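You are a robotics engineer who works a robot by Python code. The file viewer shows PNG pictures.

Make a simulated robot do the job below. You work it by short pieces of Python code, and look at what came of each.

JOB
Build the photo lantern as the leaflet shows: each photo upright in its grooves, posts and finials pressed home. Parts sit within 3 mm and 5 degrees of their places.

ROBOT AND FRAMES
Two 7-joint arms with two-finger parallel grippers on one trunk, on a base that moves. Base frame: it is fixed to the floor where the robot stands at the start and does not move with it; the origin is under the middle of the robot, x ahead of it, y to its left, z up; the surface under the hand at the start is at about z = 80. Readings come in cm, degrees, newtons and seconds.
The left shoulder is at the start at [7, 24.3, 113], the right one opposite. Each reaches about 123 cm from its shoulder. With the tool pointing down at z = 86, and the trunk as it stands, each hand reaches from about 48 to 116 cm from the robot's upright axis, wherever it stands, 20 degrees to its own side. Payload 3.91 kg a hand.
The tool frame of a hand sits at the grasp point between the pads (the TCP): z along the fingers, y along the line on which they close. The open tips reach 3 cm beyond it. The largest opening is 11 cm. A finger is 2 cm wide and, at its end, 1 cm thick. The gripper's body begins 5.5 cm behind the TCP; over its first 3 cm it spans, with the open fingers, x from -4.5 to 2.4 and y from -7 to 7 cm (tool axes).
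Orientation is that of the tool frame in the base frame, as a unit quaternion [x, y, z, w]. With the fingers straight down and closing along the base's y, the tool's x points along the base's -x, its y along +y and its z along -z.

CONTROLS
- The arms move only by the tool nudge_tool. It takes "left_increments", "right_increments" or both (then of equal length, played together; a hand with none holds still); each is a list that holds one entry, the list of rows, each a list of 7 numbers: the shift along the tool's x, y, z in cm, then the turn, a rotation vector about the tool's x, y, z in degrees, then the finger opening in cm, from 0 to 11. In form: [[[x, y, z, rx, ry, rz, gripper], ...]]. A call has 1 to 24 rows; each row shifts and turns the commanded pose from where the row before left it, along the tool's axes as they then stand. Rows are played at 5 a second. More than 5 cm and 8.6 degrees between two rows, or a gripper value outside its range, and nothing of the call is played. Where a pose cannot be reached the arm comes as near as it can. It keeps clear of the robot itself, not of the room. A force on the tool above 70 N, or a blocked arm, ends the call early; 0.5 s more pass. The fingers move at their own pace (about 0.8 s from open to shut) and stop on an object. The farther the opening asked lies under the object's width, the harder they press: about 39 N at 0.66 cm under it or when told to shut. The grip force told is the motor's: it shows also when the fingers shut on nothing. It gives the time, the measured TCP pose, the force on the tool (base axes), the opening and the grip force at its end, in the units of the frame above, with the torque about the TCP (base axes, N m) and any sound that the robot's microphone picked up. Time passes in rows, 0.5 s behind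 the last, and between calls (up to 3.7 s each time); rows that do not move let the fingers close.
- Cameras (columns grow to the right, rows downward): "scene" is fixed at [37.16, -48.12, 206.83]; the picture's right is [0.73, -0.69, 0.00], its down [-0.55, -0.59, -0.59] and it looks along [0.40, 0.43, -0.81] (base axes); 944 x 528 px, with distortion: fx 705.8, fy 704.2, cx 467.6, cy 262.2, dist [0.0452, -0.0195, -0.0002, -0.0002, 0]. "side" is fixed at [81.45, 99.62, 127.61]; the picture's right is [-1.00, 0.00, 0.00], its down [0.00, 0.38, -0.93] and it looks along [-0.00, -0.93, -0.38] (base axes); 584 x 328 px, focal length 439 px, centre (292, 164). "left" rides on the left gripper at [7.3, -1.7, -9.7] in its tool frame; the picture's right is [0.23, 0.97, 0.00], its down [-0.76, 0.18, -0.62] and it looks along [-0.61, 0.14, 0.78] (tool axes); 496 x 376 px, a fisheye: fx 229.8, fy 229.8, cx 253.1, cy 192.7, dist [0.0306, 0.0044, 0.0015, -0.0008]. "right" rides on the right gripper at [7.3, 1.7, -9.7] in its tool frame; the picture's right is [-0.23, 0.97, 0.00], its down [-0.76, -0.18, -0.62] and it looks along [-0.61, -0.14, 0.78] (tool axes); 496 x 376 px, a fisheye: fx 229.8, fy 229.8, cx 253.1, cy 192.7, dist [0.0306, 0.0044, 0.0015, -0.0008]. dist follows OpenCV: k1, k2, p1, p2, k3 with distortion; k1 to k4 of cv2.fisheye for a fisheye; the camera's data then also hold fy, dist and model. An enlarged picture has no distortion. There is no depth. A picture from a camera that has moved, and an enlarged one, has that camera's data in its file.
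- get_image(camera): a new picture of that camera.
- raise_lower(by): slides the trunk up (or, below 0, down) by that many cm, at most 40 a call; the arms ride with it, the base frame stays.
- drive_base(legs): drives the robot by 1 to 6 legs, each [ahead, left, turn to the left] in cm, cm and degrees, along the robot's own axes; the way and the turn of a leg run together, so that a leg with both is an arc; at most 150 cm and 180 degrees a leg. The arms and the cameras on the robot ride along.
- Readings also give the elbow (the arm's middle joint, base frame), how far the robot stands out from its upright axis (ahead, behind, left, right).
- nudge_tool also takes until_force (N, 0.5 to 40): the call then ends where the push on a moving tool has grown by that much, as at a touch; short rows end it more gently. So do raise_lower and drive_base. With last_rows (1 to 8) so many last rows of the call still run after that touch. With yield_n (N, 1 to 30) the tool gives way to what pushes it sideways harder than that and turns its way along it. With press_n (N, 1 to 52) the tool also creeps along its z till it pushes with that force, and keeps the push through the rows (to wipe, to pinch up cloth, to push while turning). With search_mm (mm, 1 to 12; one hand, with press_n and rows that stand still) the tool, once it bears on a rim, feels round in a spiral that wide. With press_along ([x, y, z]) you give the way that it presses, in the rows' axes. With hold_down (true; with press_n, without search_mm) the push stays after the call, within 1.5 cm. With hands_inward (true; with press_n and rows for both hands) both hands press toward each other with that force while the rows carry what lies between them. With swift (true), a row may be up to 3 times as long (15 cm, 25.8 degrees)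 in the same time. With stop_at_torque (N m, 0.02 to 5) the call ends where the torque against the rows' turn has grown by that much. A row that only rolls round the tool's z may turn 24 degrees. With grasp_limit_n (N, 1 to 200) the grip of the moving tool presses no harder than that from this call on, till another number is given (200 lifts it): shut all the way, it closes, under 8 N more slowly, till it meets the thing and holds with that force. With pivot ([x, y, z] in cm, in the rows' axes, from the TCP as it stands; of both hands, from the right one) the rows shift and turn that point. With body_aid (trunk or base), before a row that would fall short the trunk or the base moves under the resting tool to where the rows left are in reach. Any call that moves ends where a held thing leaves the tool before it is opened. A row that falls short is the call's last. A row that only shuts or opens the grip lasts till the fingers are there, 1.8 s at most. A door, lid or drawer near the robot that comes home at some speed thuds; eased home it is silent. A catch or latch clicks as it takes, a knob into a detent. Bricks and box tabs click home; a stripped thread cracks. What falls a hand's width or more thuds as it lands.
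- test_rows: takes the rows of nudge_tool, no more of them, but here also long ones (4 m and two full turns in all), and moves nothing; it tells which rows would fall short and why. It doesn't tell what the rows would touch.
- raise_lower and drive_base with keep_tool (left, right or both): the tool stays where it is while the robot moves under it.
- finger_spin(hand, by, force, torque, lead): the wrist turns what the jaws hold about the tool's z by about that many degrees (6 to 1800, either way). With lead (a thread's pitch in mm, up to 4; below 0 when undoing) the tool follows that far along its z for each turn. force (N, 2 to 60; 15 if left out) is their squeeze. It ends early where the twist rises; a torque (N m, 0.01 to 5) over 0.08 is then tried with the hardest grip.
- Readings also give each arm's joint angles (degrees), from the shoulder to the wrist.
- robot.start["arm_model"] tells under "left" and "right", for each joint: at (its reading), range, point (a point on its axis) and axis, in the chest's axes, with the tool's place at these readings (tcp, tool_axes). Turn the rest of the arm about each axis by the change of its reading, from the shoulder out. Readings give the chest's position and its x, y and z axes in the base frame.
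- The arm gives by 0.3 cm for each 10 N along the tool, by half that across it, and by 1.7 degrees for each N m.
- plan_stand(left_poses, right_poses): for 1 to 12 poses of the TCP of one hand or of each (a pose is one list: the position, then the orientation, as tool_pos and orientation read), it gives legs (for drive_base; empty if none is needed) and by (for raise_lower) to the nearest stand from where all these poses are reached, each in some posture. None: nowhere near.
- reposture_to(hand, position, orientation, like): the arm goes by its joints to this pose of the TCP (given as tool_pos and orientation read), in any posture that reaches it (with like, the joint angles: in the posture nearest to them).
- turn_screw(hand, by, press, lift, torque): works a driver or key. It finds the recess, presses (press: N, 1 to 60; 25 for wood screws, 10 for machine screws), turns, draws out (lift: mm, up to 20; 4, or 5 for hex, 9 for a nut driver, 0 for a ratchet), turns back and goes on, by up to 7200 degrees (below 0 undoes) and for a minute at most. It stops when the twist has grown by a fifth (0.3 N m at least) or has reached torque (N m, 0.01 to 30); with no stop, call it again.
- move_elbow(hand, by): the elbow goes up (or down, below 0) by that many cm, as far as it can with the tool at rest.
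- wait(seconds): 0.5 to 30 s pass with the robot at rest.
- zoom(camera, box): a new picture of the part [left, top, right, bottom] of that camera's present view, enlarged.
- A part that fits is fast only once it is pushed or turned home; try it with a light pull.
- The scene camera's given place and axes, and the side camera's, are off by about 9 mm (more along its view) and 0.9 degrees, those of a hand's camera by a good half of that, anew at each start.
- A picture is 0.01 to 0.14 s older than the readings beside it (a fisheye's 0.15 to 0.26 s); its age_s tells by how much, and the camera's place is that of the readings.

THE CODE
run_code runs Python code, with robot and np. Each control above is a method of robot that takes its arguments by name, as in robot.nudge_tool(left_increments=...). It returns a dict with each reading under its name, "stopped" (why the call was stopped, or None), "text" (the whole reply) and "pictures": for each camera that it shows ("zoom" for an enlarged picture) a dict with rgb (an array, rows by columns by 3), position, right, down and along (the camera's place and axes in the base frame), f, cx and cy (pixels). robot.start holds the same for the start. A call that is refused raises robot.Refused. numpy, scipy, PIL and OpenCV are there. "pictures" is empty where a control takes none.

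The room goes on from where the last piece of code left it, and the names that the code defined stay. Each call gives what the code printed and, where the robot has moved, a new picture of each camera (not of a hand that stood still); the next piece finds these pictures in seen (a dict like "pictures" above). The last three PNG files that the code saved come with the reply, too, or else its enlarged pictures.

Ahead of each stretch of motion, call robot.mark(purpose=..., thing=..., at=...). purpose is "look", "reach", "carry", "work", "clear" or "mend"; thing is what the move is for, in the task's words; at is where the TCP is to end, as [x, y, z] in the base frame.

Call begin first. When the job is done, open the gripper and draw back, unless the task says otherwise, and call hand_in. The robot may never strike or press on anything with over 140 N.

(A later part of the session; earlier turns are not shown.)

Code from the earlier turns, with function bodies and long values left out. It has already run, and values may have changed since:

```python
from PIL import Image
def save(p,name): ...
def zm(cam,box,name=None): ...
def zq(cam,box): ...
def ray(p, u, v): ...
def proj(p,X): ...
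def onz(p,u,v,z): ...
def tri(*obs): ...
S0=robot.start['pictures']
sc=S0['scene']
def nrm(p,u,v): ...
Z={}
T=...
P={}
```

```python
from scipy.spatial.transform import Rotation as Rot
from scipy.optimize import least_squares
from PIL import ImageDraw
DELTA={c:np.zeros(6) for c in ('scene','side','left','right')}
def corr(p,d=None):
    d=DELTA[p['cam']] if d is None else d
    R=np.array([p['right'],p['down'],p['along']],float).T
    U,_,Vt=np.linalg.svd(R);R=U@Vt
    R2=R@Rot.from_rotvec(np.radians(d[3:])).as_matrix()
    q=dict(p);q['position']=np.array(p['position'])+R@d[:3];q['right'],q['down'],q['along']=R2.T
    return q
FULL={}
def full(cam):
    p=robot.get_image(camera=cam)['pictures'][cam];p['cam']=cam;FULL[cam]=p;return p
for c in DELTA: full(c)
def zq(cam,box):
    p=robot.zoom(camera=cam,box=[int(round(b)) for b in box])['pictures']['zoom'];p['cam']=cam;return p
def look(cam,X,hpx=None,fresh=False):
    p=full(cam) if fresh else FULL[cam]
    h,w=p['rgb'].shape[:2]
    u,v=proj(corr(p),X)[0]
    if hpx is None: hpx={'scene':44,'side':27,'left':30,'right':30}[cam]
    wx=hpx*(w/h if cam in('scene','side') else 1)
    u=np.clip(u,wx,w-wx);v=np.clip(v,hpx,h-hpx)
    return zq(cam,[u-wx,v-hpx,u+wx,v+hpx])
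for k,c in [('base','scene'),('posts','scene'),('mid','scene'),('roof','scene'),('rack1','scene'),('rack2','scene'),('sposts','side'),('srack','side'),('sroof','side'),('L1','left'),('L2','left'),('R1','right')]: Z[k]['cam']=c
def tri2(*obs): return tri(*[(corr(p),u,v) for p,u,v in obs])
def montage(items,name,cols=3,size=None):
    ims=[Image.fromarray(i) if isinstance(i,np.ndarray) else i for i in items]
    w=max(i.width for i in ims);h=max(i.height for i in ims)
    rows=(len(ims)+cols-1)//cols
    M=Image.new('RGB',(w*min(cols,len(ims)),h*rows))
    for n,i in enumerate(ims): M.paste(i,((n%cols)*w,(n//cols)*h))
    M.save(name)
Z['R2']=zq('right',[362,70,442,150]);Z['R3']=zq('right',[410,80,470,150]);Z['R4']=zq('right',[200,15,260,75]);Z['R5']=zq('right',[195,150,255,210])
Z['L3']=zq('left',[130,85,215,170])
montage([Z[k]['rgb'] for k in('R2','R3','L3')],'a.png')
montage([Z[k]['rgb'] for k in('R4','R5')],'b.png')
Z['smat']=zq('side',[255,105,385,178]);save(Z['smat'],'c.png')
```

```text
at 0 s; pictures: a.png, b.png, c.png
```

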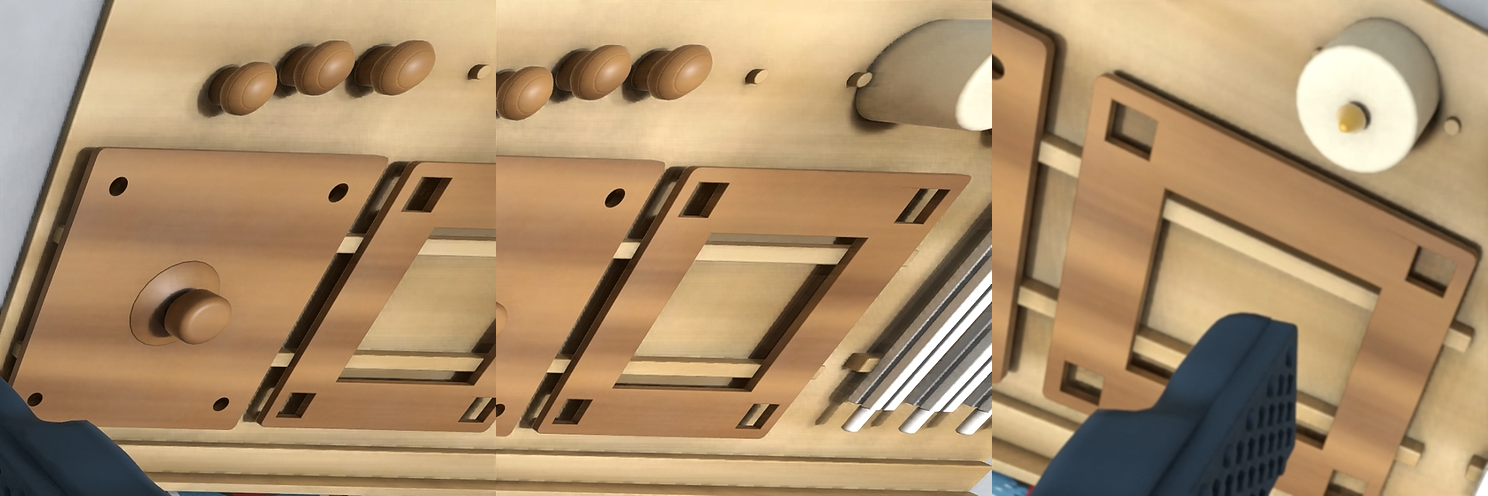

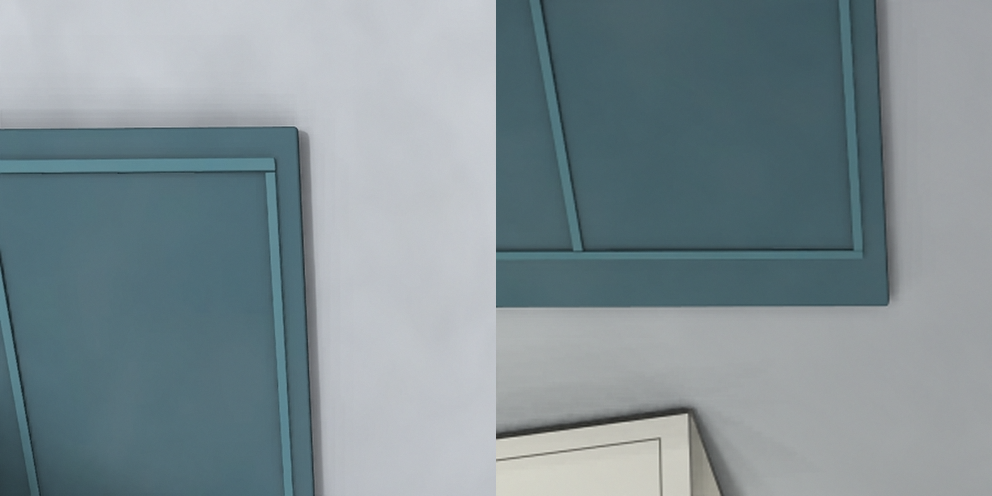

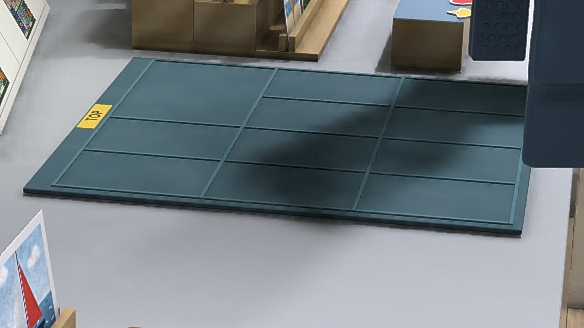

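```python
Z['mat']=zq('scene',[560,410,710,494]);save(Z['mat'],'a.png')
Z['lg']=zq('scene',[205,150,375,246]);save(Z['lg'],'b.png')
Z['slg']=zq('side',[310,0,430,150]);save(Z['slg'],'c.png')
```

```text
at 0 s; pictures: a.png, b.png, c.png
```

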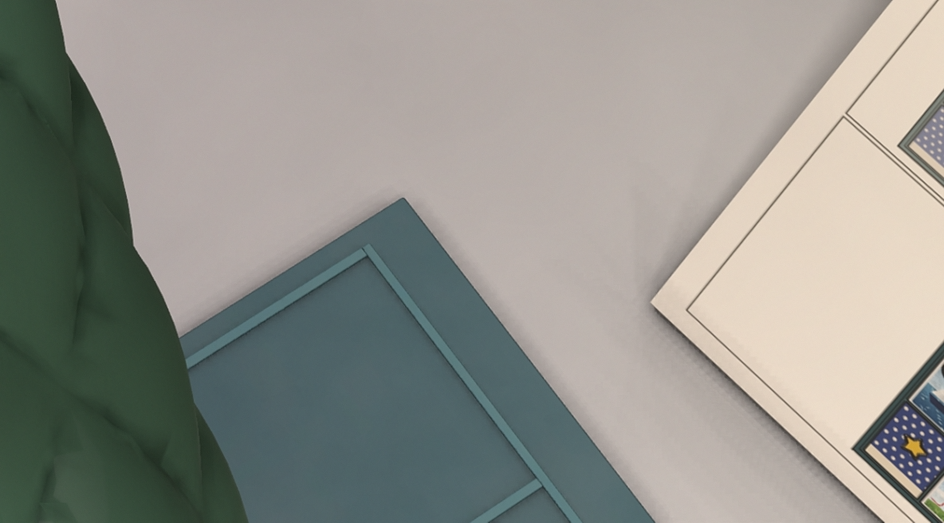

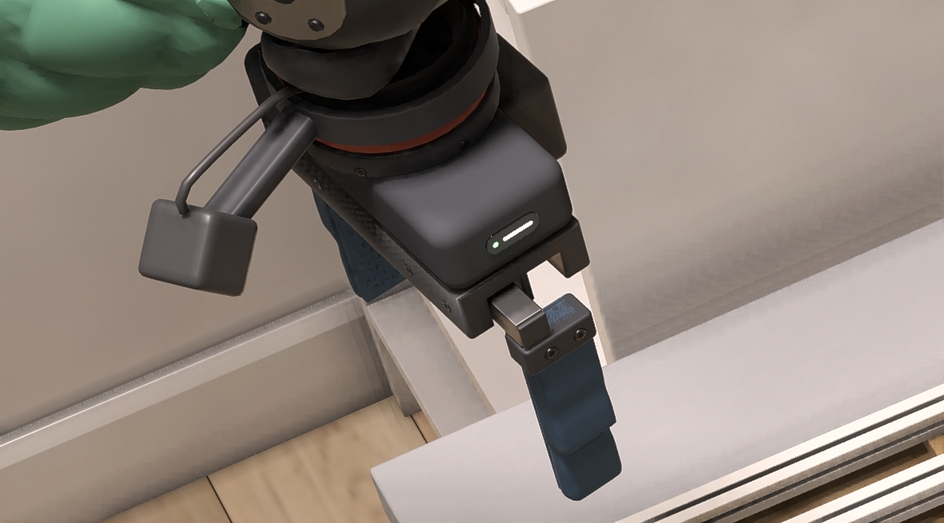

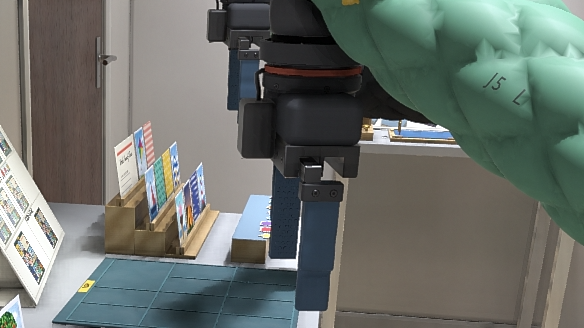

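```python
T['roofhole_a']+=[(Z['L1'],358,296.5),(Z['R2'],338,192.5)]
T['roofhole_b']+=[(Z['L1'],342.5,442.5),(Z['R2'],221,404.5)]
T['roofhole_c']+=[(Z['L1'],152,199.5),(Z['R2'],118,186.5)]
T['roofhole_d']=[(Z['sroof'],201.5,23.5),(Z['L1'],167,372.5),(Z['R2'],34.5,399.5)]
T['fr_i1']=[(Z['mid'],357,240),(Z['sroof'],257,253),(Z['R3'],372,237),(Z['L3'],389,288)]
T['fr_i4']=[(Z['mid'],459,412),(Z['sroof'],295,174),(Z['R3'],213,233),(Z['L3'],174,189)]
T['fr_i3']=[(Z['mid'],669,312),(Z['sroof'],150,156),(Z['R3'],116,387),(Z['L3'],135,365)]
T['fr_i2']=[(Z['mid'],564,144),(Z['sroof'],103,231),(Z['R3'],257,391),(Z['L3'],331,449)]
T['peg']+=[(Z['R3'],367,79)]
T['peg2']=[(Z['roof'],120,136),(Z['R3'],264,76),(Z['L1'],457,252.5)]
T['peg3']=[(Z['sposts'],463,65),(Z['L3'],461,127)]
del T['peg']
T['matc']=[(Z['mat'],404,198),(Z['smat'],23,189),(Z['R5'],392,304)]
T['matc2']=[(Z['smat'],522,231),(Z['R4'],297,127)]
T['weekbl']=[(Z['mat'],651,301),(Z['R5'],191,413)]
T['traycorner']=[(Z['posts'],75,257),(Z['sposts'],469,322),(Z['L2'],451,186)]
T['flame']+=[(Z['L3'],351,128)]
T['p4pin']+=[(Z['L2'],71,394)]
T['p3pin']+=[(Z['L2'],127,417)]
bad=['knobtop','fin0','fin1','fin2','fin3','fr_h1','fr_h2','fr_h3','fr_h4','peg3']
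def BA(T,skip=(),verbose=True,extra=None):
    names=[k for k in T if k not in skip and len(T[k])>1]
    X0=np.array([tri2(*T[k])[0] for k in names])
    cams=list(DELTA)
    sig={'scene':[.45,.45,.7,.55,.55,.55],'side':[.45,.45,.7,.55,.55,.55],'left':[.3,.3,.35,.3,.3,.3],'right':[.3,.3,.35,.3,.3,.3]}
    def res(x):
        D={c:x[6*i:6*i+6] for i,c in enumerate(cams)}
        X=x[24:].reshape(-1,3);r=[];cache={}
        for k,Xk in zip(names,X):
            for p,u,v in T[k]:
                if id(p) not in cache: cache[id(p)]=corr(p,D[p['cam']])
                r+=list((proj(cache[id(p)],Xk)[0]-[u,v])/1.2)
        for c in cams: r+=list(D[c]/sig[c])
        if extra: r+=list(extra(dict(zip(names,X)),D))
        return np.array(r)
    s=least_squares(res,np.r_[np.concatenate([DELTA[c] for c in cams]),X0.ravel()],loss='soft_l1',f_scale=1.5)
    for i,c in enumerate(cams): DELTA[c]=s.x[6*i:6*i+6]
    C=np.linalg.inv(s.jac.T@s.jac);sd_=np.sqrt(np.diag(C))
    for i,c in enumerate(cams): print(c,DELTA[c],sd_[6*i:6*i+6])
    for n,k in enumerate(names):
        P[k]=s.x[24+3*n:27+3*n]
        if verbose: print(k,P[k],sd_[24+3*n:27+3*n],[round(float(np.linalg.norm(proj(corr(p),P[k])[0]-[u,v])),1) for p,u,v in T[k]])
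def ex0(X,D):
    zs=np.array([X['roofhole_'+c][2] for c in 'abcd']);zf=np.array([X['fr_i'+c][2] for c in '1234'])
    zb=np.array([X[k][2] for k in('tent_tl','tent_tr','mush_tl','mush_tr','sun_tr','tree_tl')])
    return np.r_[(zs-zs.mean())/.03,(zf-zf.mean())/.03,(zb-zb.mean())/.05,(X['matc'][2]-X['matc2'][2])/.03]
BA(T,bad,extra=ex0)
```

```text
scene [-0.27  0.98 -0.16  0.13 -0.38  0.56] [0.41 0.53 0.5  0.2  0.18 0.19]
side [-0.62  0.15  0.1  -0.18  0.11 -0.48] [0.41 0.33 0.44 0.14 0.18 0.17]
left [ 0.02 -0.08 -0.6   0.08 -0.01 -0.11] [0.24 0.24 0.31 0.21 0.2  0.18]
right [ 0.18  0.21  0.2  -0.17  0.07 -0.3 ] [0.26 0.26 0.29 0.24 0.17 0.17]
roofhole_a [74.77 12.41 81.89] [0.28 0.23 0.34] [0.4, 0.4, 0.5, 0.2]
roofhole_b [85.29  9.77 81.89] [0.31 0.24 0.34] [0.5, 0.2, 0.3, 0.6]
roofhole_c [72.11  1.89 81.89] [0.28 0.24 0.34] [0.4, 0.3, 0.4, 0.7]
flame [72.55 24.91 86.63] [0.28 0.23 0.32] [0.3, 0.7, 0.3]
p4pin [90.95 29.96 81.97] [0.32 0.26 0.34] [1.7, 2.0, 0.9]
p3pin [91.79 33.28 82.02] [0.33 0.27 0.34] [1.8, 1.0, 1.7]
tent_tl [104.39  38.29  92.57] [0.36 0.29 0.31] [0.3, 0.6]
tent_tr [101.88  28.46  92.55] [0.34 0.27 0.31] [0.6, 1.7]
mush_tl [101.61  27.26  92.54] [0.34 0.27 0.31] [0.5, 0.9]
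mush_tr [99.12 17.39 92.58] [0.33 0.26 0.31] [0.4, 0.9]
sun_tr [96.3   6.35 92.58] [0.33 0.25 0.31] [0.4, 1.2]
tree_tl [96.02  5.08 92.58] [0.33 0.25 0.31] [0.1, 0.3]
mount_tl [99.57 39.53 88.61] [0.35 0.29 0.33] [0.1, 0.2]
mount_tr [97.1  29.74 88.66] [0.33 0.27 0.33] [0.5, 1.2]
ball_tl [96.77 28.45 88.61] [0.33 0.26 0.33] [0.4, 0.9]
ball_tr [94.27 18.64 88.6 ] [0.32 0.25 0.33] [0.1, 0.1]
light_tl [94.02 17.43 88.55] [0.32 0.25 0.33] [0.0, 0.0]
light_tr [91.42  7.51 88.68] [0.32 0.25 0.33] [0.2, 0.6]
boat_tl [91.12  6.28 88.72] [0.32 0.25 0.33] [0.0, 0.1]
roofhole_d [82.64 -0.75 81.89] [0.3  0.25 0.34] [0.3, 0.2, 0.1]
fr_i1 [79.6  25.48 81.75] [0.29 0.24 0.34] [0.9, 4.0, 0.9, 0.2]
fr_i4 [77.65 17.76 81.74] [0.29 0.23 0.34] [0.5, 0.6, 1.5, 0.6]
fr_i3 [85.27 15.85 81.74] [0.3  0.24 0.34] [1.4, 0.7, 0.9, 3.0]
fr_i2 [87.27 23.58 81.76] [0.31 0.25 0.34] [1.0, 0.7, 1.1, 0.7]
peg2 [71.18 18.03 80.71] [0.28 0.24 0.35] [0.3, 0.2, 0.2]
matc [ 91.65 -30.53  79.95] [0.36 0.31 0.38] [0.5, 0.2, 0.4]
matc2 [ 57.83 -23.01  79.95] [0.3  0.28 0.38] [0.3, 0.1]
weekbl [ 94.31 -37.62  80.11] [0.39 0.34 0.4 ] [0.7, 0.8]
traycorner [75.1  46.9  80.34] [0.31 0.28 0.35] [1.2, 2.2, 1.3]
at 0 s; pictures: none, as the robot has not moved
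```

```python
pb=corr(Z['base'])
print('roof spacing',[np.linalg.norm(P['roofhole_'+a]-P['roofhole_'+b]) for a,b in('ab','bd','dc','ca')])
for z in (81.3,81.7,82):
    H4=np.array([onz(pb,*c,z) for c in [(246,208),(471,78),(672,293),(442,432)]])
    print(z,H4.mean(0),[round(np.linalg.norm(H4[i]-H4[i-1]),2) for i in range(4)],np.degrees(np.arctan2(*(H4[1]-H4[0]+H4[2]-H4[3])[[1,0]])))
# corner of base in side view
print(tri2((Z['base'],171,191),(Z['srack'],236,46)))
th=np.radians(-12.5);U=np.array([np.cos(th),np.sin(th),0]);V=np.array([-np.sin(th),np.cos(th),0])
uv=lambda X:np.array([X@U,X@V,X[2]])
s_=corr(FULL['scene'])
print('base',uv(H4.mean(0)))
for n,c in [('tablecorner',(272,237)),('front',(435,527)),('back',(690,285)),('back2',(750,350)),('leafBR',(595,321)),('leafback',(657,277)),('leafBL',(470,204)),('trayc',(400,421))]:
    X=onz(s_,*c,79.4);print(n,X,uv(X))
for k in('matc','matc2','weekbl','traycorner','tree_tl','boat_tl','roofhole_c'): print(k,uv(P[k]))
print('leafTR',uv(tri2((FULL['scene'],670,207),(FULL['side'],131,75))[0]),'leafTL',uv(tri2((FULL['scene'],524.5,91),(FULL['side'],20,123))[0]))
print('weekTL',uv(tri2((FULL['scene'],757,341),(FULL['side'],203,58))[0]))
Z['wall']=zq('scene',[600,200,830,400]);save(Z['wall'],'a.png')
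Z['sbase']=zq('side',[150,120,250,176]);save(Z['sbase'],'b.png')
```

```text
roof spacing [np.float64(10.850716660582007), np.float64(10.85197063458388), np.float64(10.861268559367975), np.float64(10.85632847911222)]
81.3 [116.57 -23.8   81.3 ] [np.float64(10.85), np.float64(10.87), np.float64(10.9), np.float64(10.85)] -12.362389673039374
81.7 [116.31 -23.88  81.7 ] [np.float64(10.82), np.float64(10.83), np.float64(10.87), np.float64(10.82)] -12.362389673039392
82 [116.12 -23.94  82.  ] [np.float64(10.79), np.float64(10.8), np.float64(10.84), np.float64(10.79)] -12.362389673039363
(array([109.47, -15.6 ,  83.59]), [0.15, 0.15])
base [118.55   1.76  82.  ]
tablecorner [72.26 56.42 79.4 ] [58.33 70.72 79.4 ]
front [ 55.99 -17.61  79.4 ] [58.48 -5.08 79.4 ]
back [129.98 -17.81  79.4 ] [130.75  10.75  79.4 ]
back2 [125.47 -35.63  79.4 ] [130.21  -7.63  79.4 ]
leafBR [108.25  -9.6   79.4 ] [107.76  14.05  79.4 ]
leafback [126.59 -11.6   79.4 ] [126.1   16.07  79.4 ]
leafBL [111.84  32.13  79.4 ] [102.24  55.57  79.4 ]
trayc [64.26  1.63 79.4 ] [62.38 15.5  79.4 ]
matc [96.09 -9.97 79.95]
matc2 [61.44 -9.94 79.95]
weekbl [100.22 -16.32  80.11]
traycorner [63.16 62.04 80.34]
tree_tl [92.65 25.74 92.58]
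boat_tl [87.61 25.85 88.72]
roofhole_c [69.99 17.45 81.89]
leafTR [121.82  15.58 105.99] leafTL [116.97  56.95 105.99]
weekTL [114.82 -13.64 106.15]
at 0 s; pictures: a.png, b.png
```

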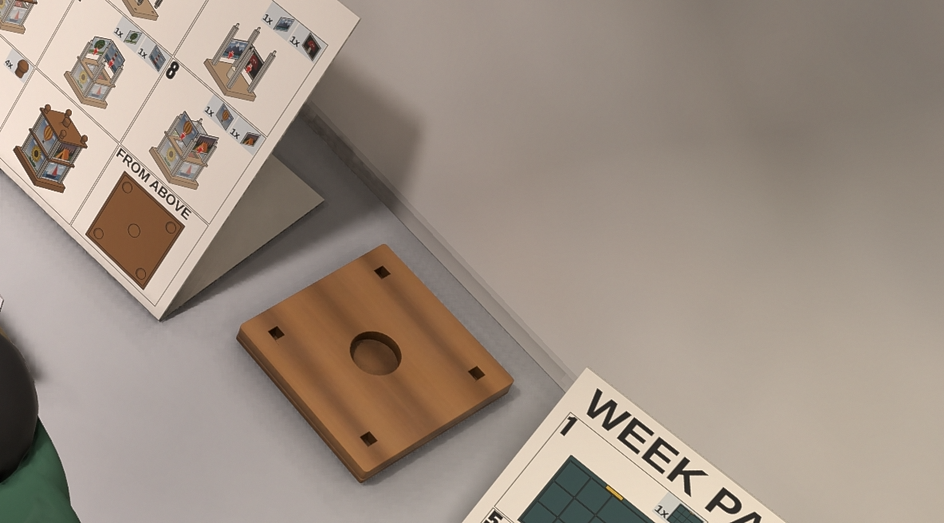

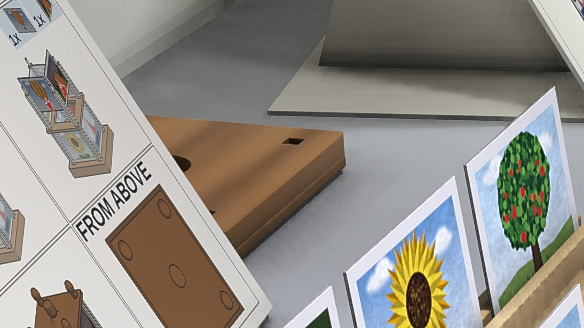

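```python
AM=robot.start['arm_model']
ST=dict(robot.start)
def fk(hand,q,st=None,chest=None):
    st=st or ST;m=AM[hand]
    R=np.eye(3);t=np.zeros(3);pts=[]
    for i in range(7):
        a=np.array(m['axis'][i]);a=a/np.linalg.norm(a);p=np.array(m['point'][i])
        pts.append(R@p+t)
        Ri=Rot.from_rotvec(a*np.radians(q[i]-m['at'][i])).as_matrix()
        t=R@(p-Ri@p)+t;R=R@Ri
    C=np.array(st['chest axes']).T;c=np.array(st['chest position'] if chest is None else chest)
    return C@(R@np.array(m['tcp'])+t)+c, C@R@np.array(m['tool_axes']).T, [C@p+c for p in pts]
def ik(hand,X,R,q0,chest=None,w=0.01):
    rg=np.array(AM[hand]['range']);q0=np.clip(q0,rg[:,0]+.5,rg[:,1]-.5)
    def r(q):
        x,Rq,_=fk(hand,q,chest=chest)
        return np.r_[x-X,np.degrees(Rot.from_matrix(Rq@R.T).as_rotvec())*.5,w*(q-q0)]
    s=least_squares(r,q0,bounds=(rg[:,0],rg[:,1]))
    return s.x,np.linalg.norm(s.fun[:6])
def dirv(deg): return np.array([np.cos(np.radians(deg)),np.sin(np.radians(deg)),0])
EZ=np.array([0,0,1.])
def Rdown(yaw,pitch=0):
    # yaw: heading of tool -x when pointing down; pitch>0 swings the fingers toward that heading
    u=dirv(yaw);v=np.cross(EZ,u)
    R=np.c_[-u,v,-EZ]
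    return Rot.from_rotvec(-v*np.radians(pitch)).as_matrix()@R
print(fk('left',ST['left_joint angles'])[0],fk('right',ST['right_joint angles'])[0])
C0=np.array([78.5,-15.4,81.3])
for ch in ([1.16,0.08,112.85],[1.16,0.08,125],[11,0,125],[11,0,113]):
  print('chest',ch)
  q=np.array(ST['left_joint angles'])
  for n,X,R in [('candle',[72.5,25,85],Rdown(-14)),('postpick',[83,32,83],Rdown(-14,-30)),('postplace',C0+[-5,-4,10],Rdown(-12,60)),('postplace2',C0+[6,4,10],Rdown(-12,60)),('photopick',[103,33,94],Rdown(76)),('photoplace',C0+[0,0,28],Rdown(76)),('photoplace',C0+[0,0,28],Rdown(-14)),('photoplace',C0+[0,0,28],Rdown(-104))]:
    q,e=ik('left',np.array(X,float),R,q,ch);print(n,q.round(0),round(e,2),fk('left',q,chest=ch)[2][3])
  q,e=ik('right',np.array([112,-22.8,83]),Rdown(-102),np.array(ST['right_joint angles']),ch);print('R base',q.round(0),round(e,2))
  q,e=ik('right',np.array([112,-22.8,83]),Rdown(78),np.array(ST['right_joint angles']),ch);print('R base',q.round(0),round(e,2))
```

```text
[ 68.44  34.23 110.98] [ 66.08 -22.21 114.4 ]
chest [1.16, 0.08, 112.85]
candle [ 64.  50. -66. 110.  75. -98.  41.] 0.01 [41.23 63.59 97.82]
postpick [  75.   40.  -81.   77.   91. -115.   24.] 0.02 [ 49.75  56.06 102.45]
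postplace [ 68.  14. -81. 110.  12. -88.  77.] 0.03 [56.74 33.47 93.14]
postplace2 [ 69.  21. -79. 104.  16. -75.  71.] 0.0 [55.82 40.13 95.17]
photopick [  73.   25.  -47.   53.   54. -107.   93.] 0.02 [ 55.89  44.33 100.39]
photoplace [  83.    6.  -63.   83.   79. -115.  148.] 0.02 [ 61.03  26.82 107.85]
photoplace [  85.    7.  -66.   83.   82. -112.   59.] 0.02 [ 61.13  27.85 110.03]
photoplace [  87.    8.  -69.   83.   84. -110.  -31.] 0.02 [ 61.15  28.48 111.56]
R base [  83.    4.  -78.   10. -103.   84.  -72.] 0.99
R base [ 108.   17. -147.   74.  -98.   32. -172.] 21.24
chest [1.16, 0.08, 125]
candle [ 57.  49. -71. 106.  68. -90.  39.] 0.01 [ 39.83  62.88 105.66]
postpick [  64.   36.  -73.   71.   80. -112.   20.] 0.02 [ 48.64  53.46 106.06]
postplace [ 53.  13. -79. 106.  -1. -81.  73.] 0.03 [50.53 33.1  93.83]
postplace2 [ 56.  19. -75.  99.   5. -69.  69.] 0.0 [51.16 38.85 97.03]
photopick [  64.   21.  -39.   51.   44. -102.   89.] 0.02 [ 54.35  41.77 105.05]
photoplace [  70.    5.  -59.   85.   66. -115.  145.] 0.02 [ 58.72  26.14 108.57]
photoplace [  75.    8.  -67.   85.   73. -109.   57.] 0.02 [ 59.78  28.4  112.9 ]
photoplace [  79.    9.  -72.   85.   78. -105.  -32.] 0.02 [ 60.32  29.64 116.15]
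R base [  77.    3.  -78.    9. -103.   76.  -73.] 2.62
R base [  99.   16. -147.   68. -102.   29. -172.] 20.14
chest [11, 0, 125]
candle [ 54.  55. -71. 119.  67. -89.  46.] 0.01 [ 44.79  66.63 106.06]
postpick [  60.   45.  -73.   89.   83. -111.   29.] 0.01 [ 52.69  59.86 105.38]
postplace [ 53.  14. -85. 115.  -4. -91.  78.] 0.03 [60.06 33.47 93.54]
postplace2 [ 56.  22. -81. 111.   2. -78.  75.] 0.0 [60.16 41.25 97.13]
photopick [  55.   31.  -39.   74.   51. -108.  100.] 0.01 [ 57.65  49.79 100.05]
photoplace [  70.    9.  -63.   99.   72. -115.  157.] 0.02 [ 68.22  29.28 108.19]
photoplace [  75.   11.  -69.   99.   77. -110.   69.] 0.02 [ 69.2   31.14 112.4 ]
photoplace [  79.   12.  -73.   99.   81. -106.  -20.] 0.02 [ 69.71  32.19 115.49]
R base [  70.   22.  -73.   49. -110.   84.  -53.] 0.02
R base [ 103.   19. -147.   79. -101.   32. -172.] 16.24
chest [11, 0, 113]
candle [ 60.  56. -66. 123.  76. -98.  48.] 0.01 [46.3  67.24 98.16]
postpick [  70.   48.  -77.   94.   93. -115.   34.] 0.02 [ 53.9   61.9  100.82]
postplace [ 67.  13. -85. 120.  10. -98.  82.] 0.03 [66.52 32.58 92.77]
postplace2 [ 69.  23. -82. 115.  14. -84.  77.] 0.01 [65.03 41.63 95.1 ]
photopick [  66.   35.  -46.   76.   62. -111.  104.] 0.01 [60.02 52.59 96.42]
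photoplace [  82.    9.  -64.   97.   85. -115.  161.] 0.02 [ 70.62  29.45 107.49]
photoplace [  84.   10.  -66.   97.   86. -113.   71.] 0.02 [ 70.68  30.06 108.86]
photoplace [  85.   10.  -67.   97.   87. -112.  -19.] 0.02 [ 70.7   30.45 109.77]
R base [  75.   24.  -71.   55. -108.   92.  -50.] 0.02
R base [ 112.   20. -147.   85.  -97.   36. -172.] 17.57
at 0 s; pictures: none, as the robot has not moved
```

```python
Z['shelf']=zq('scene',[180,0,420,260]);save(Z['shelf'],'a.png')
Z['sshelf']=zq('side',[150,220,340,327]);save(Z['sshelf'],'b.png')
l_=corr(FULL['left'])
print(tri2((FULL['scene'],295,153),(FULL['side'],266,267)))
pb=corr(Z['base'])
for c in [(402,243),(512,259),(448,204),(466,298)]: print(onz(pb,*c,81.35))
for z in(80.4,80.1,79.8): print(z,onz(pb,450,221,z))
print(robot.plan_stand(right_poses=[[115.6,-28.3,83.3,*Rot.from_matrix(Rdown(-12.4)).as_quat()]])['text'])
```

```text
(array([84.41, 57.6 , 97.38]), [0.38, 0.38])
[115.32 -22.24  81.35]
[117.66 -25.43  81.35]
[117.88 -22.4   81.35]
[115.13 -25.25  81.35]
80.4 [117.96 -22.69  80.4 ]
80.1 [118.16 -22.63  80.1 ]
79.8 [118.35 -22.57  79.8 ]
legs: [[30.0, 0.0, 0.0]]
by: 0.0
at 0 s; pictures: scene, side, a.png, b.png
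```

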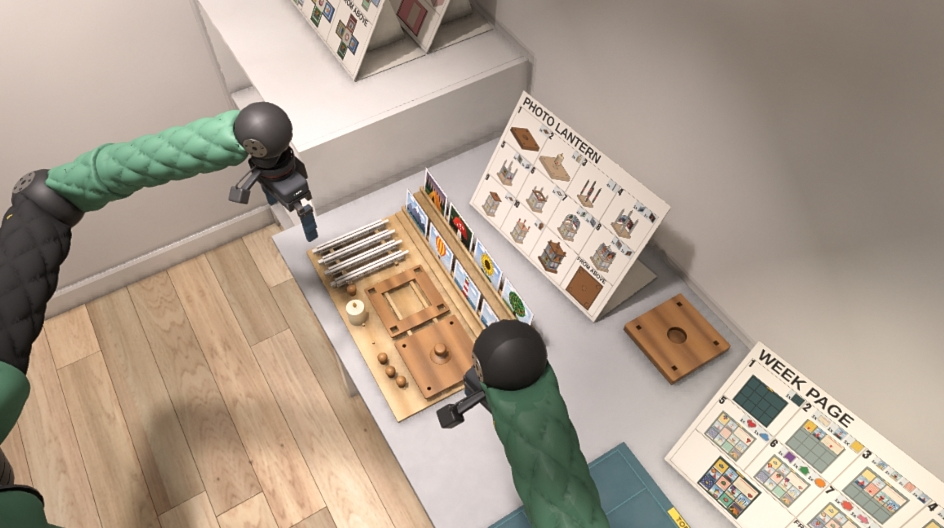

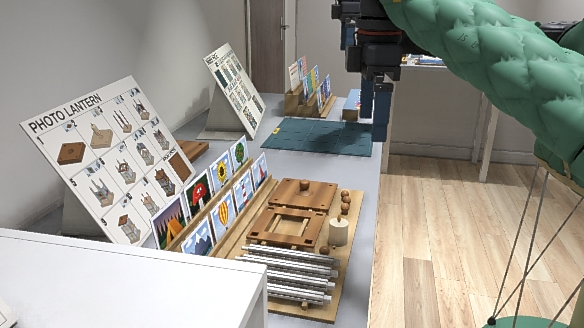

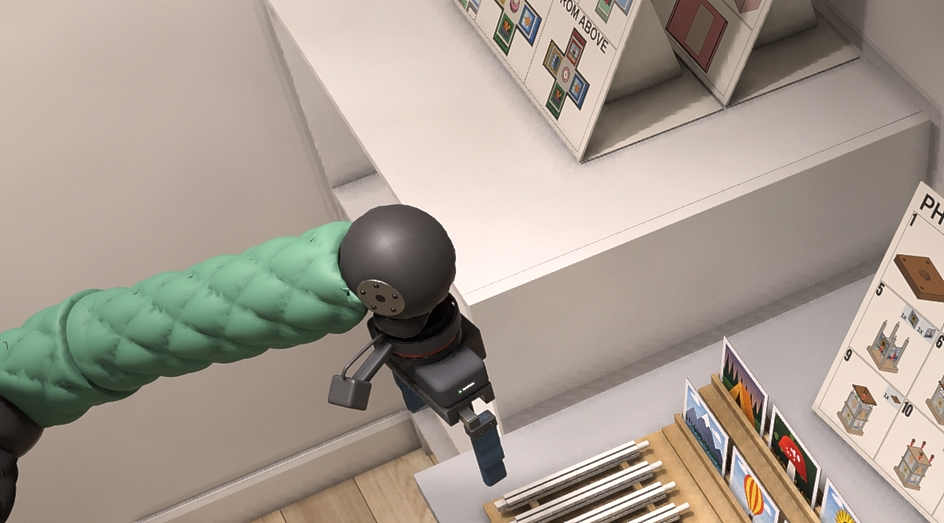

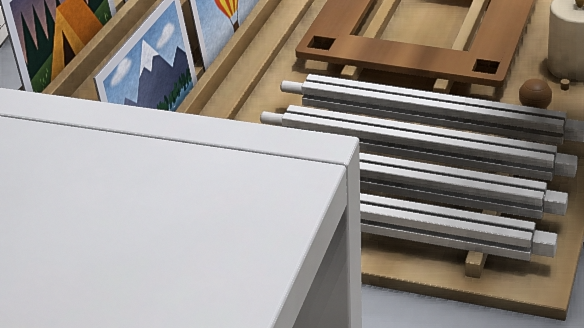

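```python
from scipy.spatial.transform import Slerp
LOG=[]
def upd(r,quiet=False):
    global ST
    ST.update({k:v for k,v in r.items() if k not in('pictures',)})
    LOG.append({k:v for k,v in r.items() if k not in('pictures','text')})
    for c,p in r.get('pictures',{}).items():
        if c in DELTA: p['cam']=c;FULL[c]=p
    if not quiet: print(r['text'])
    return r
def pose(h): return np.array(ST[h+'_tool_pos'],float),Rot.from_quat(ST[h+'_orientation']).as_matrix()
robot.mark(purpose='reach',thing='base',at=[80,-22.3,113.9])
r=upd(robot.drive_base(legs=[[13,0,0]]))
print({k:v for k,v in r.items() if k not in('pictures','text')})
```

```text
clock: 2.0
left_tool_pos: [82.29, 34.36, 110.49]
left_orientation: [0.001, 1.0, -0.001, 0.0]
left_wrist_force: [-0.2, -0.7, 0.5]
left_ft_torque: [0.02, 0.02, 0.01]
left_grip_width: 10.99
left_finger_force: 0.2
left_joint angles: [77.8, 57.4, -54.7, 112.3, 93.1, -115.3, 53.5]
left_elbow: [51.51, 68.35, 108.29]
right_tool_pos: [79.89, -22.15, 114.05]
right_orientation: [0.0, 1.0, -0.001, -0.001]
right_wrist_force: [-0.4, 0.0, 0.5]
right_ft_torque: [-0.03, 0.0, -0.02]
right_grip_width: 11.0
right_finger_force: 0.0
right_joint angles: [85.2, 48.2, -59.7, 115.0, -81.7, 115.4, -112.3]
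right_elbow: [58.71, -62.42, 111.45]
trunk travel left (down, up): [-57.5, 36.5]
robot x, y, heading: [13.16, -0.03, -0.0]
stands out: [75.7, 27.0, 77.9, 71.7]
chest position: [14.1, 0.05, 113.03]
chest axes: [[1.0, 0.0, -0.0084], [0.0, 1.0, -0.0007], [0.0084, 0.0007, 1.0]]
{'stopped': None, 'clock': 2.0, 'left_tool_pos': [82.29, 34.36, 110.49], 'left_orientation': [0.001, 1.0, -0.001, 0.0], 'left_wrist_force': [-0.2, -0.7, 0.5], 'left_ft_torque': [0.02, 0.02, 0.01], 'left_grip_width': 10.99, 'left_finger_force': 0.2, 'left_joint angles': [77.8, 57.4, -54.7, 112.3, 93.1, -115.3, 53.5], 'left_elbow': [51.51, 68.35, 108.29], 'right_tool_pos': [79.89, -22.15, 114.05], 'right_orientation': [0.0, 1.0, -0.001, -0.001], 'right_wrist_force': [-0.4, 0.0, 0.5], 'right_ft_torque': [-0.03, 0.0, -0.02], 'right_grip_width': 11.0, 'right_finger_force': 0.0, 'right_joint angles': [85.2, 48.2, -59.7, 115.0, -81.7, 115.4, -112.3], 'right_elbow': [58.71, -62.42, 111.45], 'trunk travel left (down, up)': [-57.5, 36.5], 'robot x, y, heading': [13.16, -0.03, -0.0], 'stands out': [75.7, 27.0, 77.9, 71.7], 'chest position': [14.1, 0.05, 113.03], 'chest axes': [[1.0, 0.0, -0.0084], [0.0, 1.0, -0.0007], [0.0084, 0.0007, 1.0]]}
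at 2 s; pictures: scene, right, left, side
```

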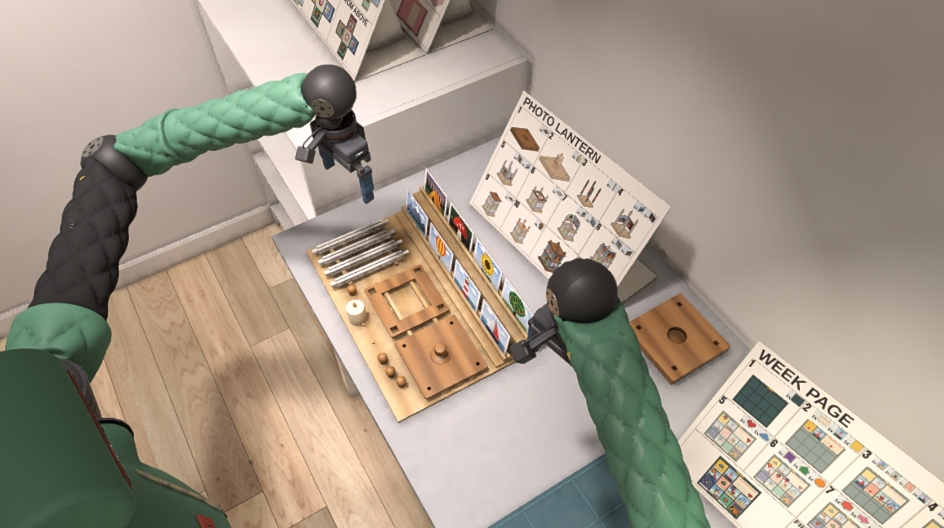

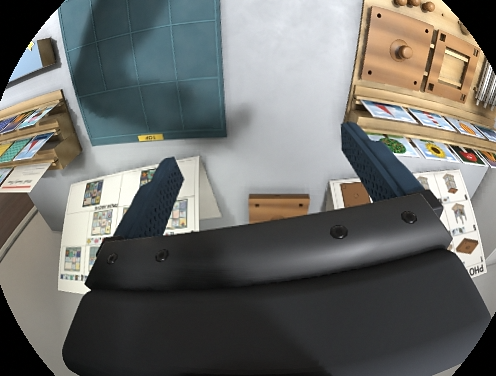

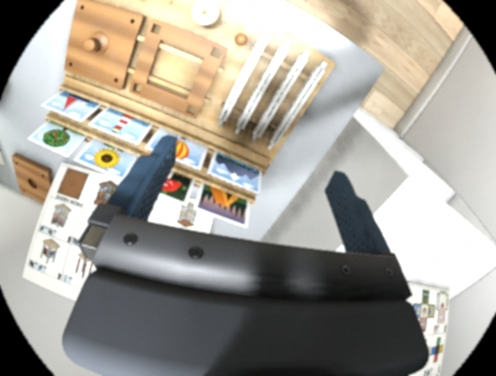

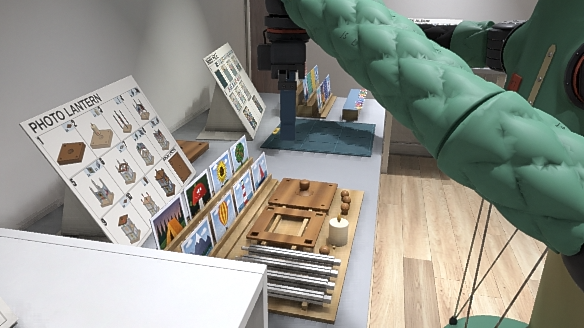

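```python
from scipy.ndimage import map_coordinates, gaussian_filter
def gray3(p):
    if '_g' not in p: p['_g']=gaussian_filter(np.sqrt(p['rgb'].astype(np.float32))*16,(0.7,0.7,0))
    return p['_g']
def poly(pts,n=8,closed=True,trim=0.15):
    pts=np.array(pts,float);X=[];Tn=[]
    m=len(pts) if closed else len(pts)-1
    for i in range(m):
        a,b=pts[i],pts[(i+1)%len(pts)]
        for s in np.linspace(trim,1-trim,n): X.append(a+(b-a)*s);Tn.append((b-a)/np.linalg.norm(b-a))
    return np.array(X),np.array(Tn)
def circ(c,r,n=32,a0=0,a1=360):
    a=np.radians(np.linspace(a0,a1,n,endpoint=False))
    return np.array(c)+r*np.c_[np.cos(a),np.sin(a),0*a],np.c_[-np.sin(a),np.cos(a),0*a]
def sq(c,h,yaw):
    u=dirv(yaw);v=np.cross(EZ,u);return [np.array(c)+h*(a*u+b*v) for a,b in((-1,-1),(1,-1),(1,1),(-1,1))]
def imgn(q,X,Tn):
    a=proj(q,X);b=proj(q,X+0.01*Tn);t=b-a;t/=np.linalg.norm(t,axis=1)[:,None]+1e-12
    return a,np.c_[-t[:,1],t[:,0]]
def samp(g,xy):
    return np.stack([map_coordinates(g[...,c],[xy[...,1],xy[...,0]],order=1,mode='nearest') for c in range(3)],-1)
def shiftfit(p,X,Tn,rng=10):
    g=gray3(p);a,n=imgn(corr(p),X,Tn)
    def score(ds):
        pts=a[None]+ds[:,None]
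        d=samp(g,pts+n*0.8)-samp(g,pts-n*0.8)
        return np.sqrt(np.linalg.norm(d,axis=-1)+1).mean(1)
    gs=np.arange(-rng,rng+.1,1.);ds=np.array(np.meshgrid(gs,gs)).reshape(2,-1).T
    s=score(ds);b=ds[s.argmax()]
    gs=np.arange(-1,1.01,.125);ds=b+np.array(np.meshgrid(gs,gs)).reshape(2,-1).T
    s2=score(ds);return ds[s2.argmax()],s2.max()/np.median(s)
def draw(p,curves=(),pts=(),c=None,r=None,k=2,col=(255,0,0),shift=(0,0)):
    q=corr(p);im=Image.fromarray(p['rgb'])
    if c is not None:
        u,v=proj(q,c)[0] if len(c)==3 else c;x0,y0=int(u-r),int(v-r);im=im.crop((x0,y0,x0+2*r,y0+2*r))
    else: x0=y0=0
    im=im.resize((int(im.width*k),int(im.height*k)),Image.BICUBIC);d=ImageDraw.Draw(im)
    f=lambda X:[(float((a+shift[0]-x0+.5)*k-.5),float((b+shift[1]-y0+.5)*k-.5)) for a,b in proj(q,X)]
    for cv in curves: d.line(f(cv),fill=col,width=1)
    for X in pts:
        for a,b in f(X): d.ellipse([a-1,b-1,a+1,b+1],fill=(0,255,0))
    return im
# features
FR=np.mean([P['fr_i'+c] for c in '1234'],0);FRY=-14.25
FEAT={}
for c in 'abcd': FEAT['roofhole_'+c]=lambda X:circ(X,0.37)
for n,X in zip('abcd',sq(FR,5.427,FRY)): P['frh_'+n]=X;FEAT['frh_'+n]=lambda X:poly(sq(X,0.85,FRY))
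B0=np.array([116.55,-23.8,81.33])
for n,X in zip('abcd',sq(B0,5.427,-12.36)): P['b0_'+n]=X;FEAT['b0_'+n]=lambda X:poly(sq(X,0.48,-12.36))
SHOT=0
def snap(cam,X,hpx=None):
    p=look(cam,X,hpx);p['shot']=(cam,ST['clock']);return p
for k,p in Z.items(): p['shot']=(p['cam'],0.0)
for c in DELTA: full(c)
Z['L4']=snap('left',P['roofhole_a']*.5+P['roofhole_d']*.5,36);Z['L5']=snap('left',FR,40);Z['R6']=snap('right',P['roofhole_a']*.5+P['roofhole_d']*.5,40);Z['R7']=snap('right',B0+[-5,1,0],32);Z['R8']=snap('right',FR,30);Z['L6']=snap('left',B0,24)
Z['roof2']=snap('scene',P['roofhole_a']*.5+P['roofhole_d']*.5)
ims=[draw(Z[k],pts=[FEAT[f](P[f])[0] for f in FEAT],k=1) for k in('L4','L5','R6','R7','R8','L6')]
montage(ims,'a.png')
montage([draw(Z[k],pts=[FEAT[f](P[f])[0] for f in FEAT],k=1) for k in('mid','base','roof2','sroof')],'b.png',2)
for h in('left','right'):
    x,R=pose(h);p=FULL[h];print(R.T@(p['position']-x),R.T@np.array([p['right'],p['down'],p['along']]).T)
```

```text
[ 7.23 -1.91 -9.6 ] [[ 0.23 -0.76 -0.61]
 [ 0.97  0.18  0.15]
 [-0.   -0.62  0.78]]
[ 7.13  1.54 -9.74] [[-0.23 -0.76 -0.61]
 [ 0.97 -0.18 -0.14]
 [ 0.   -0.62  0.78]]
at 2 s; pictures: a.png, b.png
```

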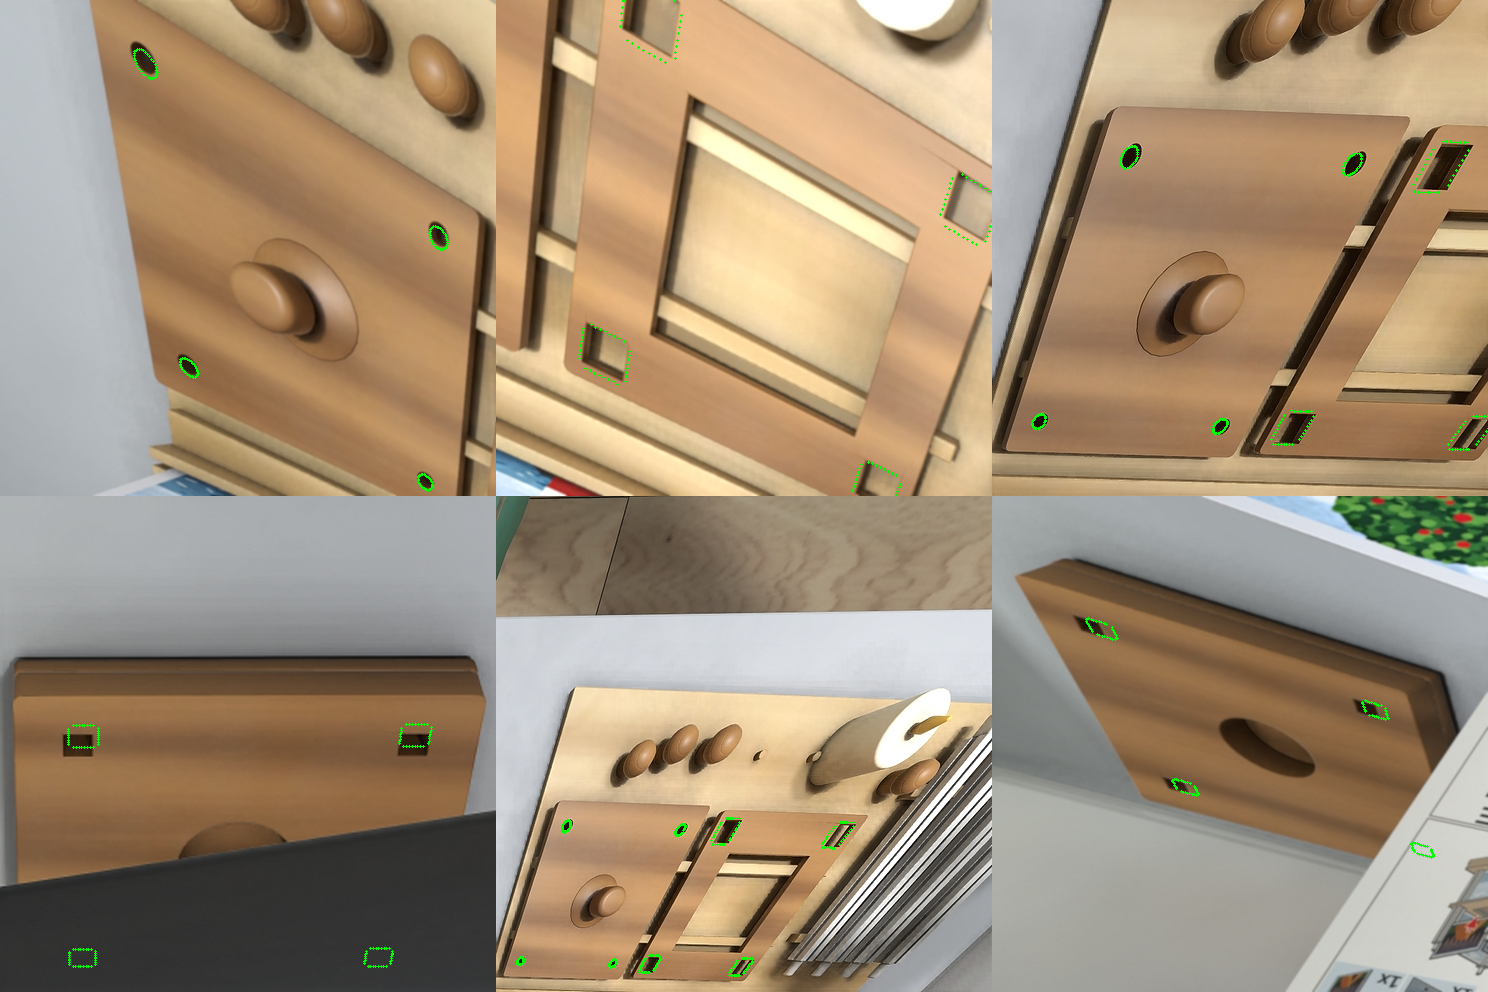

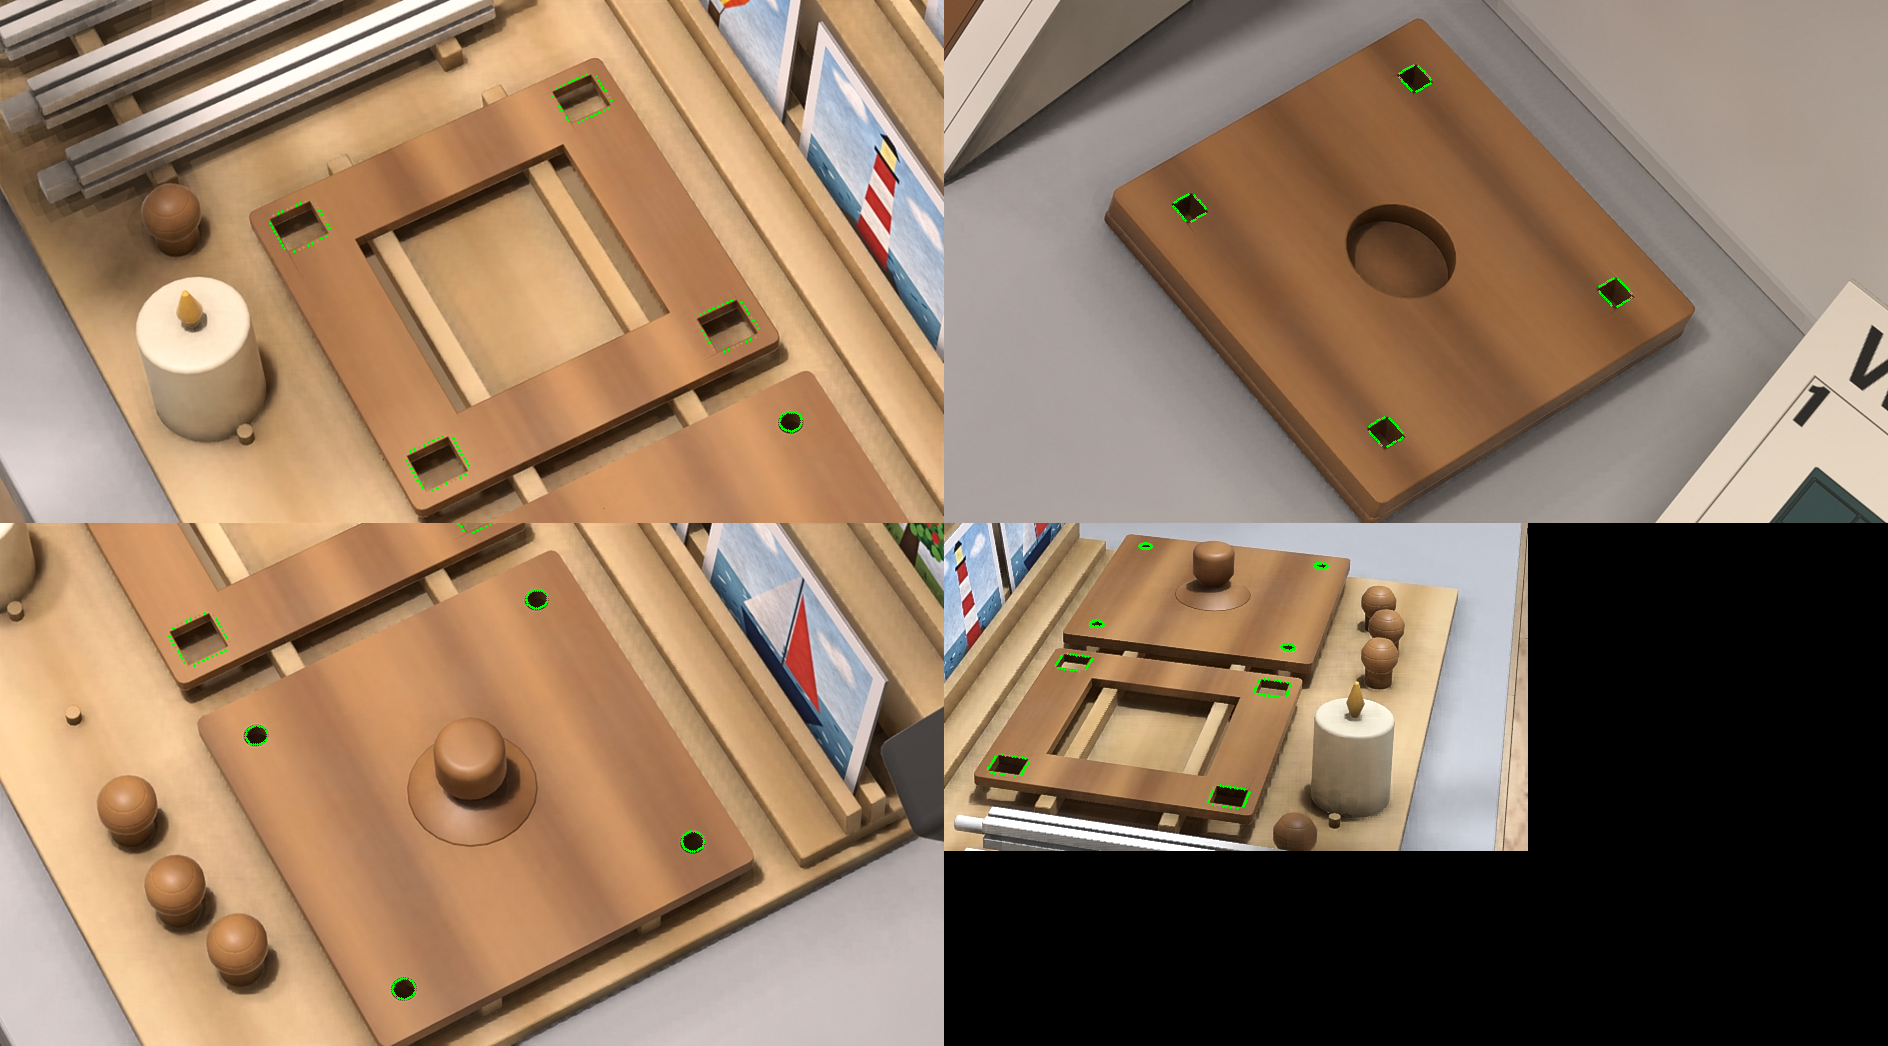

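```python
np.set_printoptions(precision=4,suppress=True,linewidth=160)
for h in('left','right'):
    for st,p in((robot.start,S0[h]),(ST,FULL[h])):
        x=np.array(st[h+'_tool_pos']);R=Rot.from_quat(st[h+'_orientation']).as_matrix()
        print(h,x,p['position'],p['right'],p['down'],p['along'],R.T@(p['position']-x))
np.set_printoptions(precision=2,suppress=True,linewidth=160)
```

```text
left [ 69.33  34.29 110.34] [ 62.12  32.43 120.02] [-0.2278  0.9737  0.0011] [0.7618 0.1776 0.623 ] [ 0.6064  0.1427 -0.7822] [ 7.2256 -1.8938 -9.6618]
left [ 82.29  34.36 110.49] [ 75.06  32.48 120.09] [-0.2278  0.9737  0.0011] [0.7619 0.1775 0.623 ] [ 0.6064  0.1427 -0.7823] [ 7.2262 -1.9137 -9.5962]
right [ 67.04 -22.28 113.93] [ 59.73 -20.48 123.6 ] [ 0.2274  0.9738 -0.0028] [ 0.7623 -0.1761  0.6229] [ 0.6061 -0.1437 -0.7824] [ 7.3486  1.7807 -9.6443]
right [ 79.89 -22.15 114.05] [ 72.78 -20.59 123.8 ] [ 0.2277  0.9737 -0.0033] [ 0.7625 -0.1763  0.6225] [ 0.6056 -0.1442 -0.7826] [ 7.1295  1.5405 -9.7389]
at 2 s; pictures: none, as the robot has not moved
```

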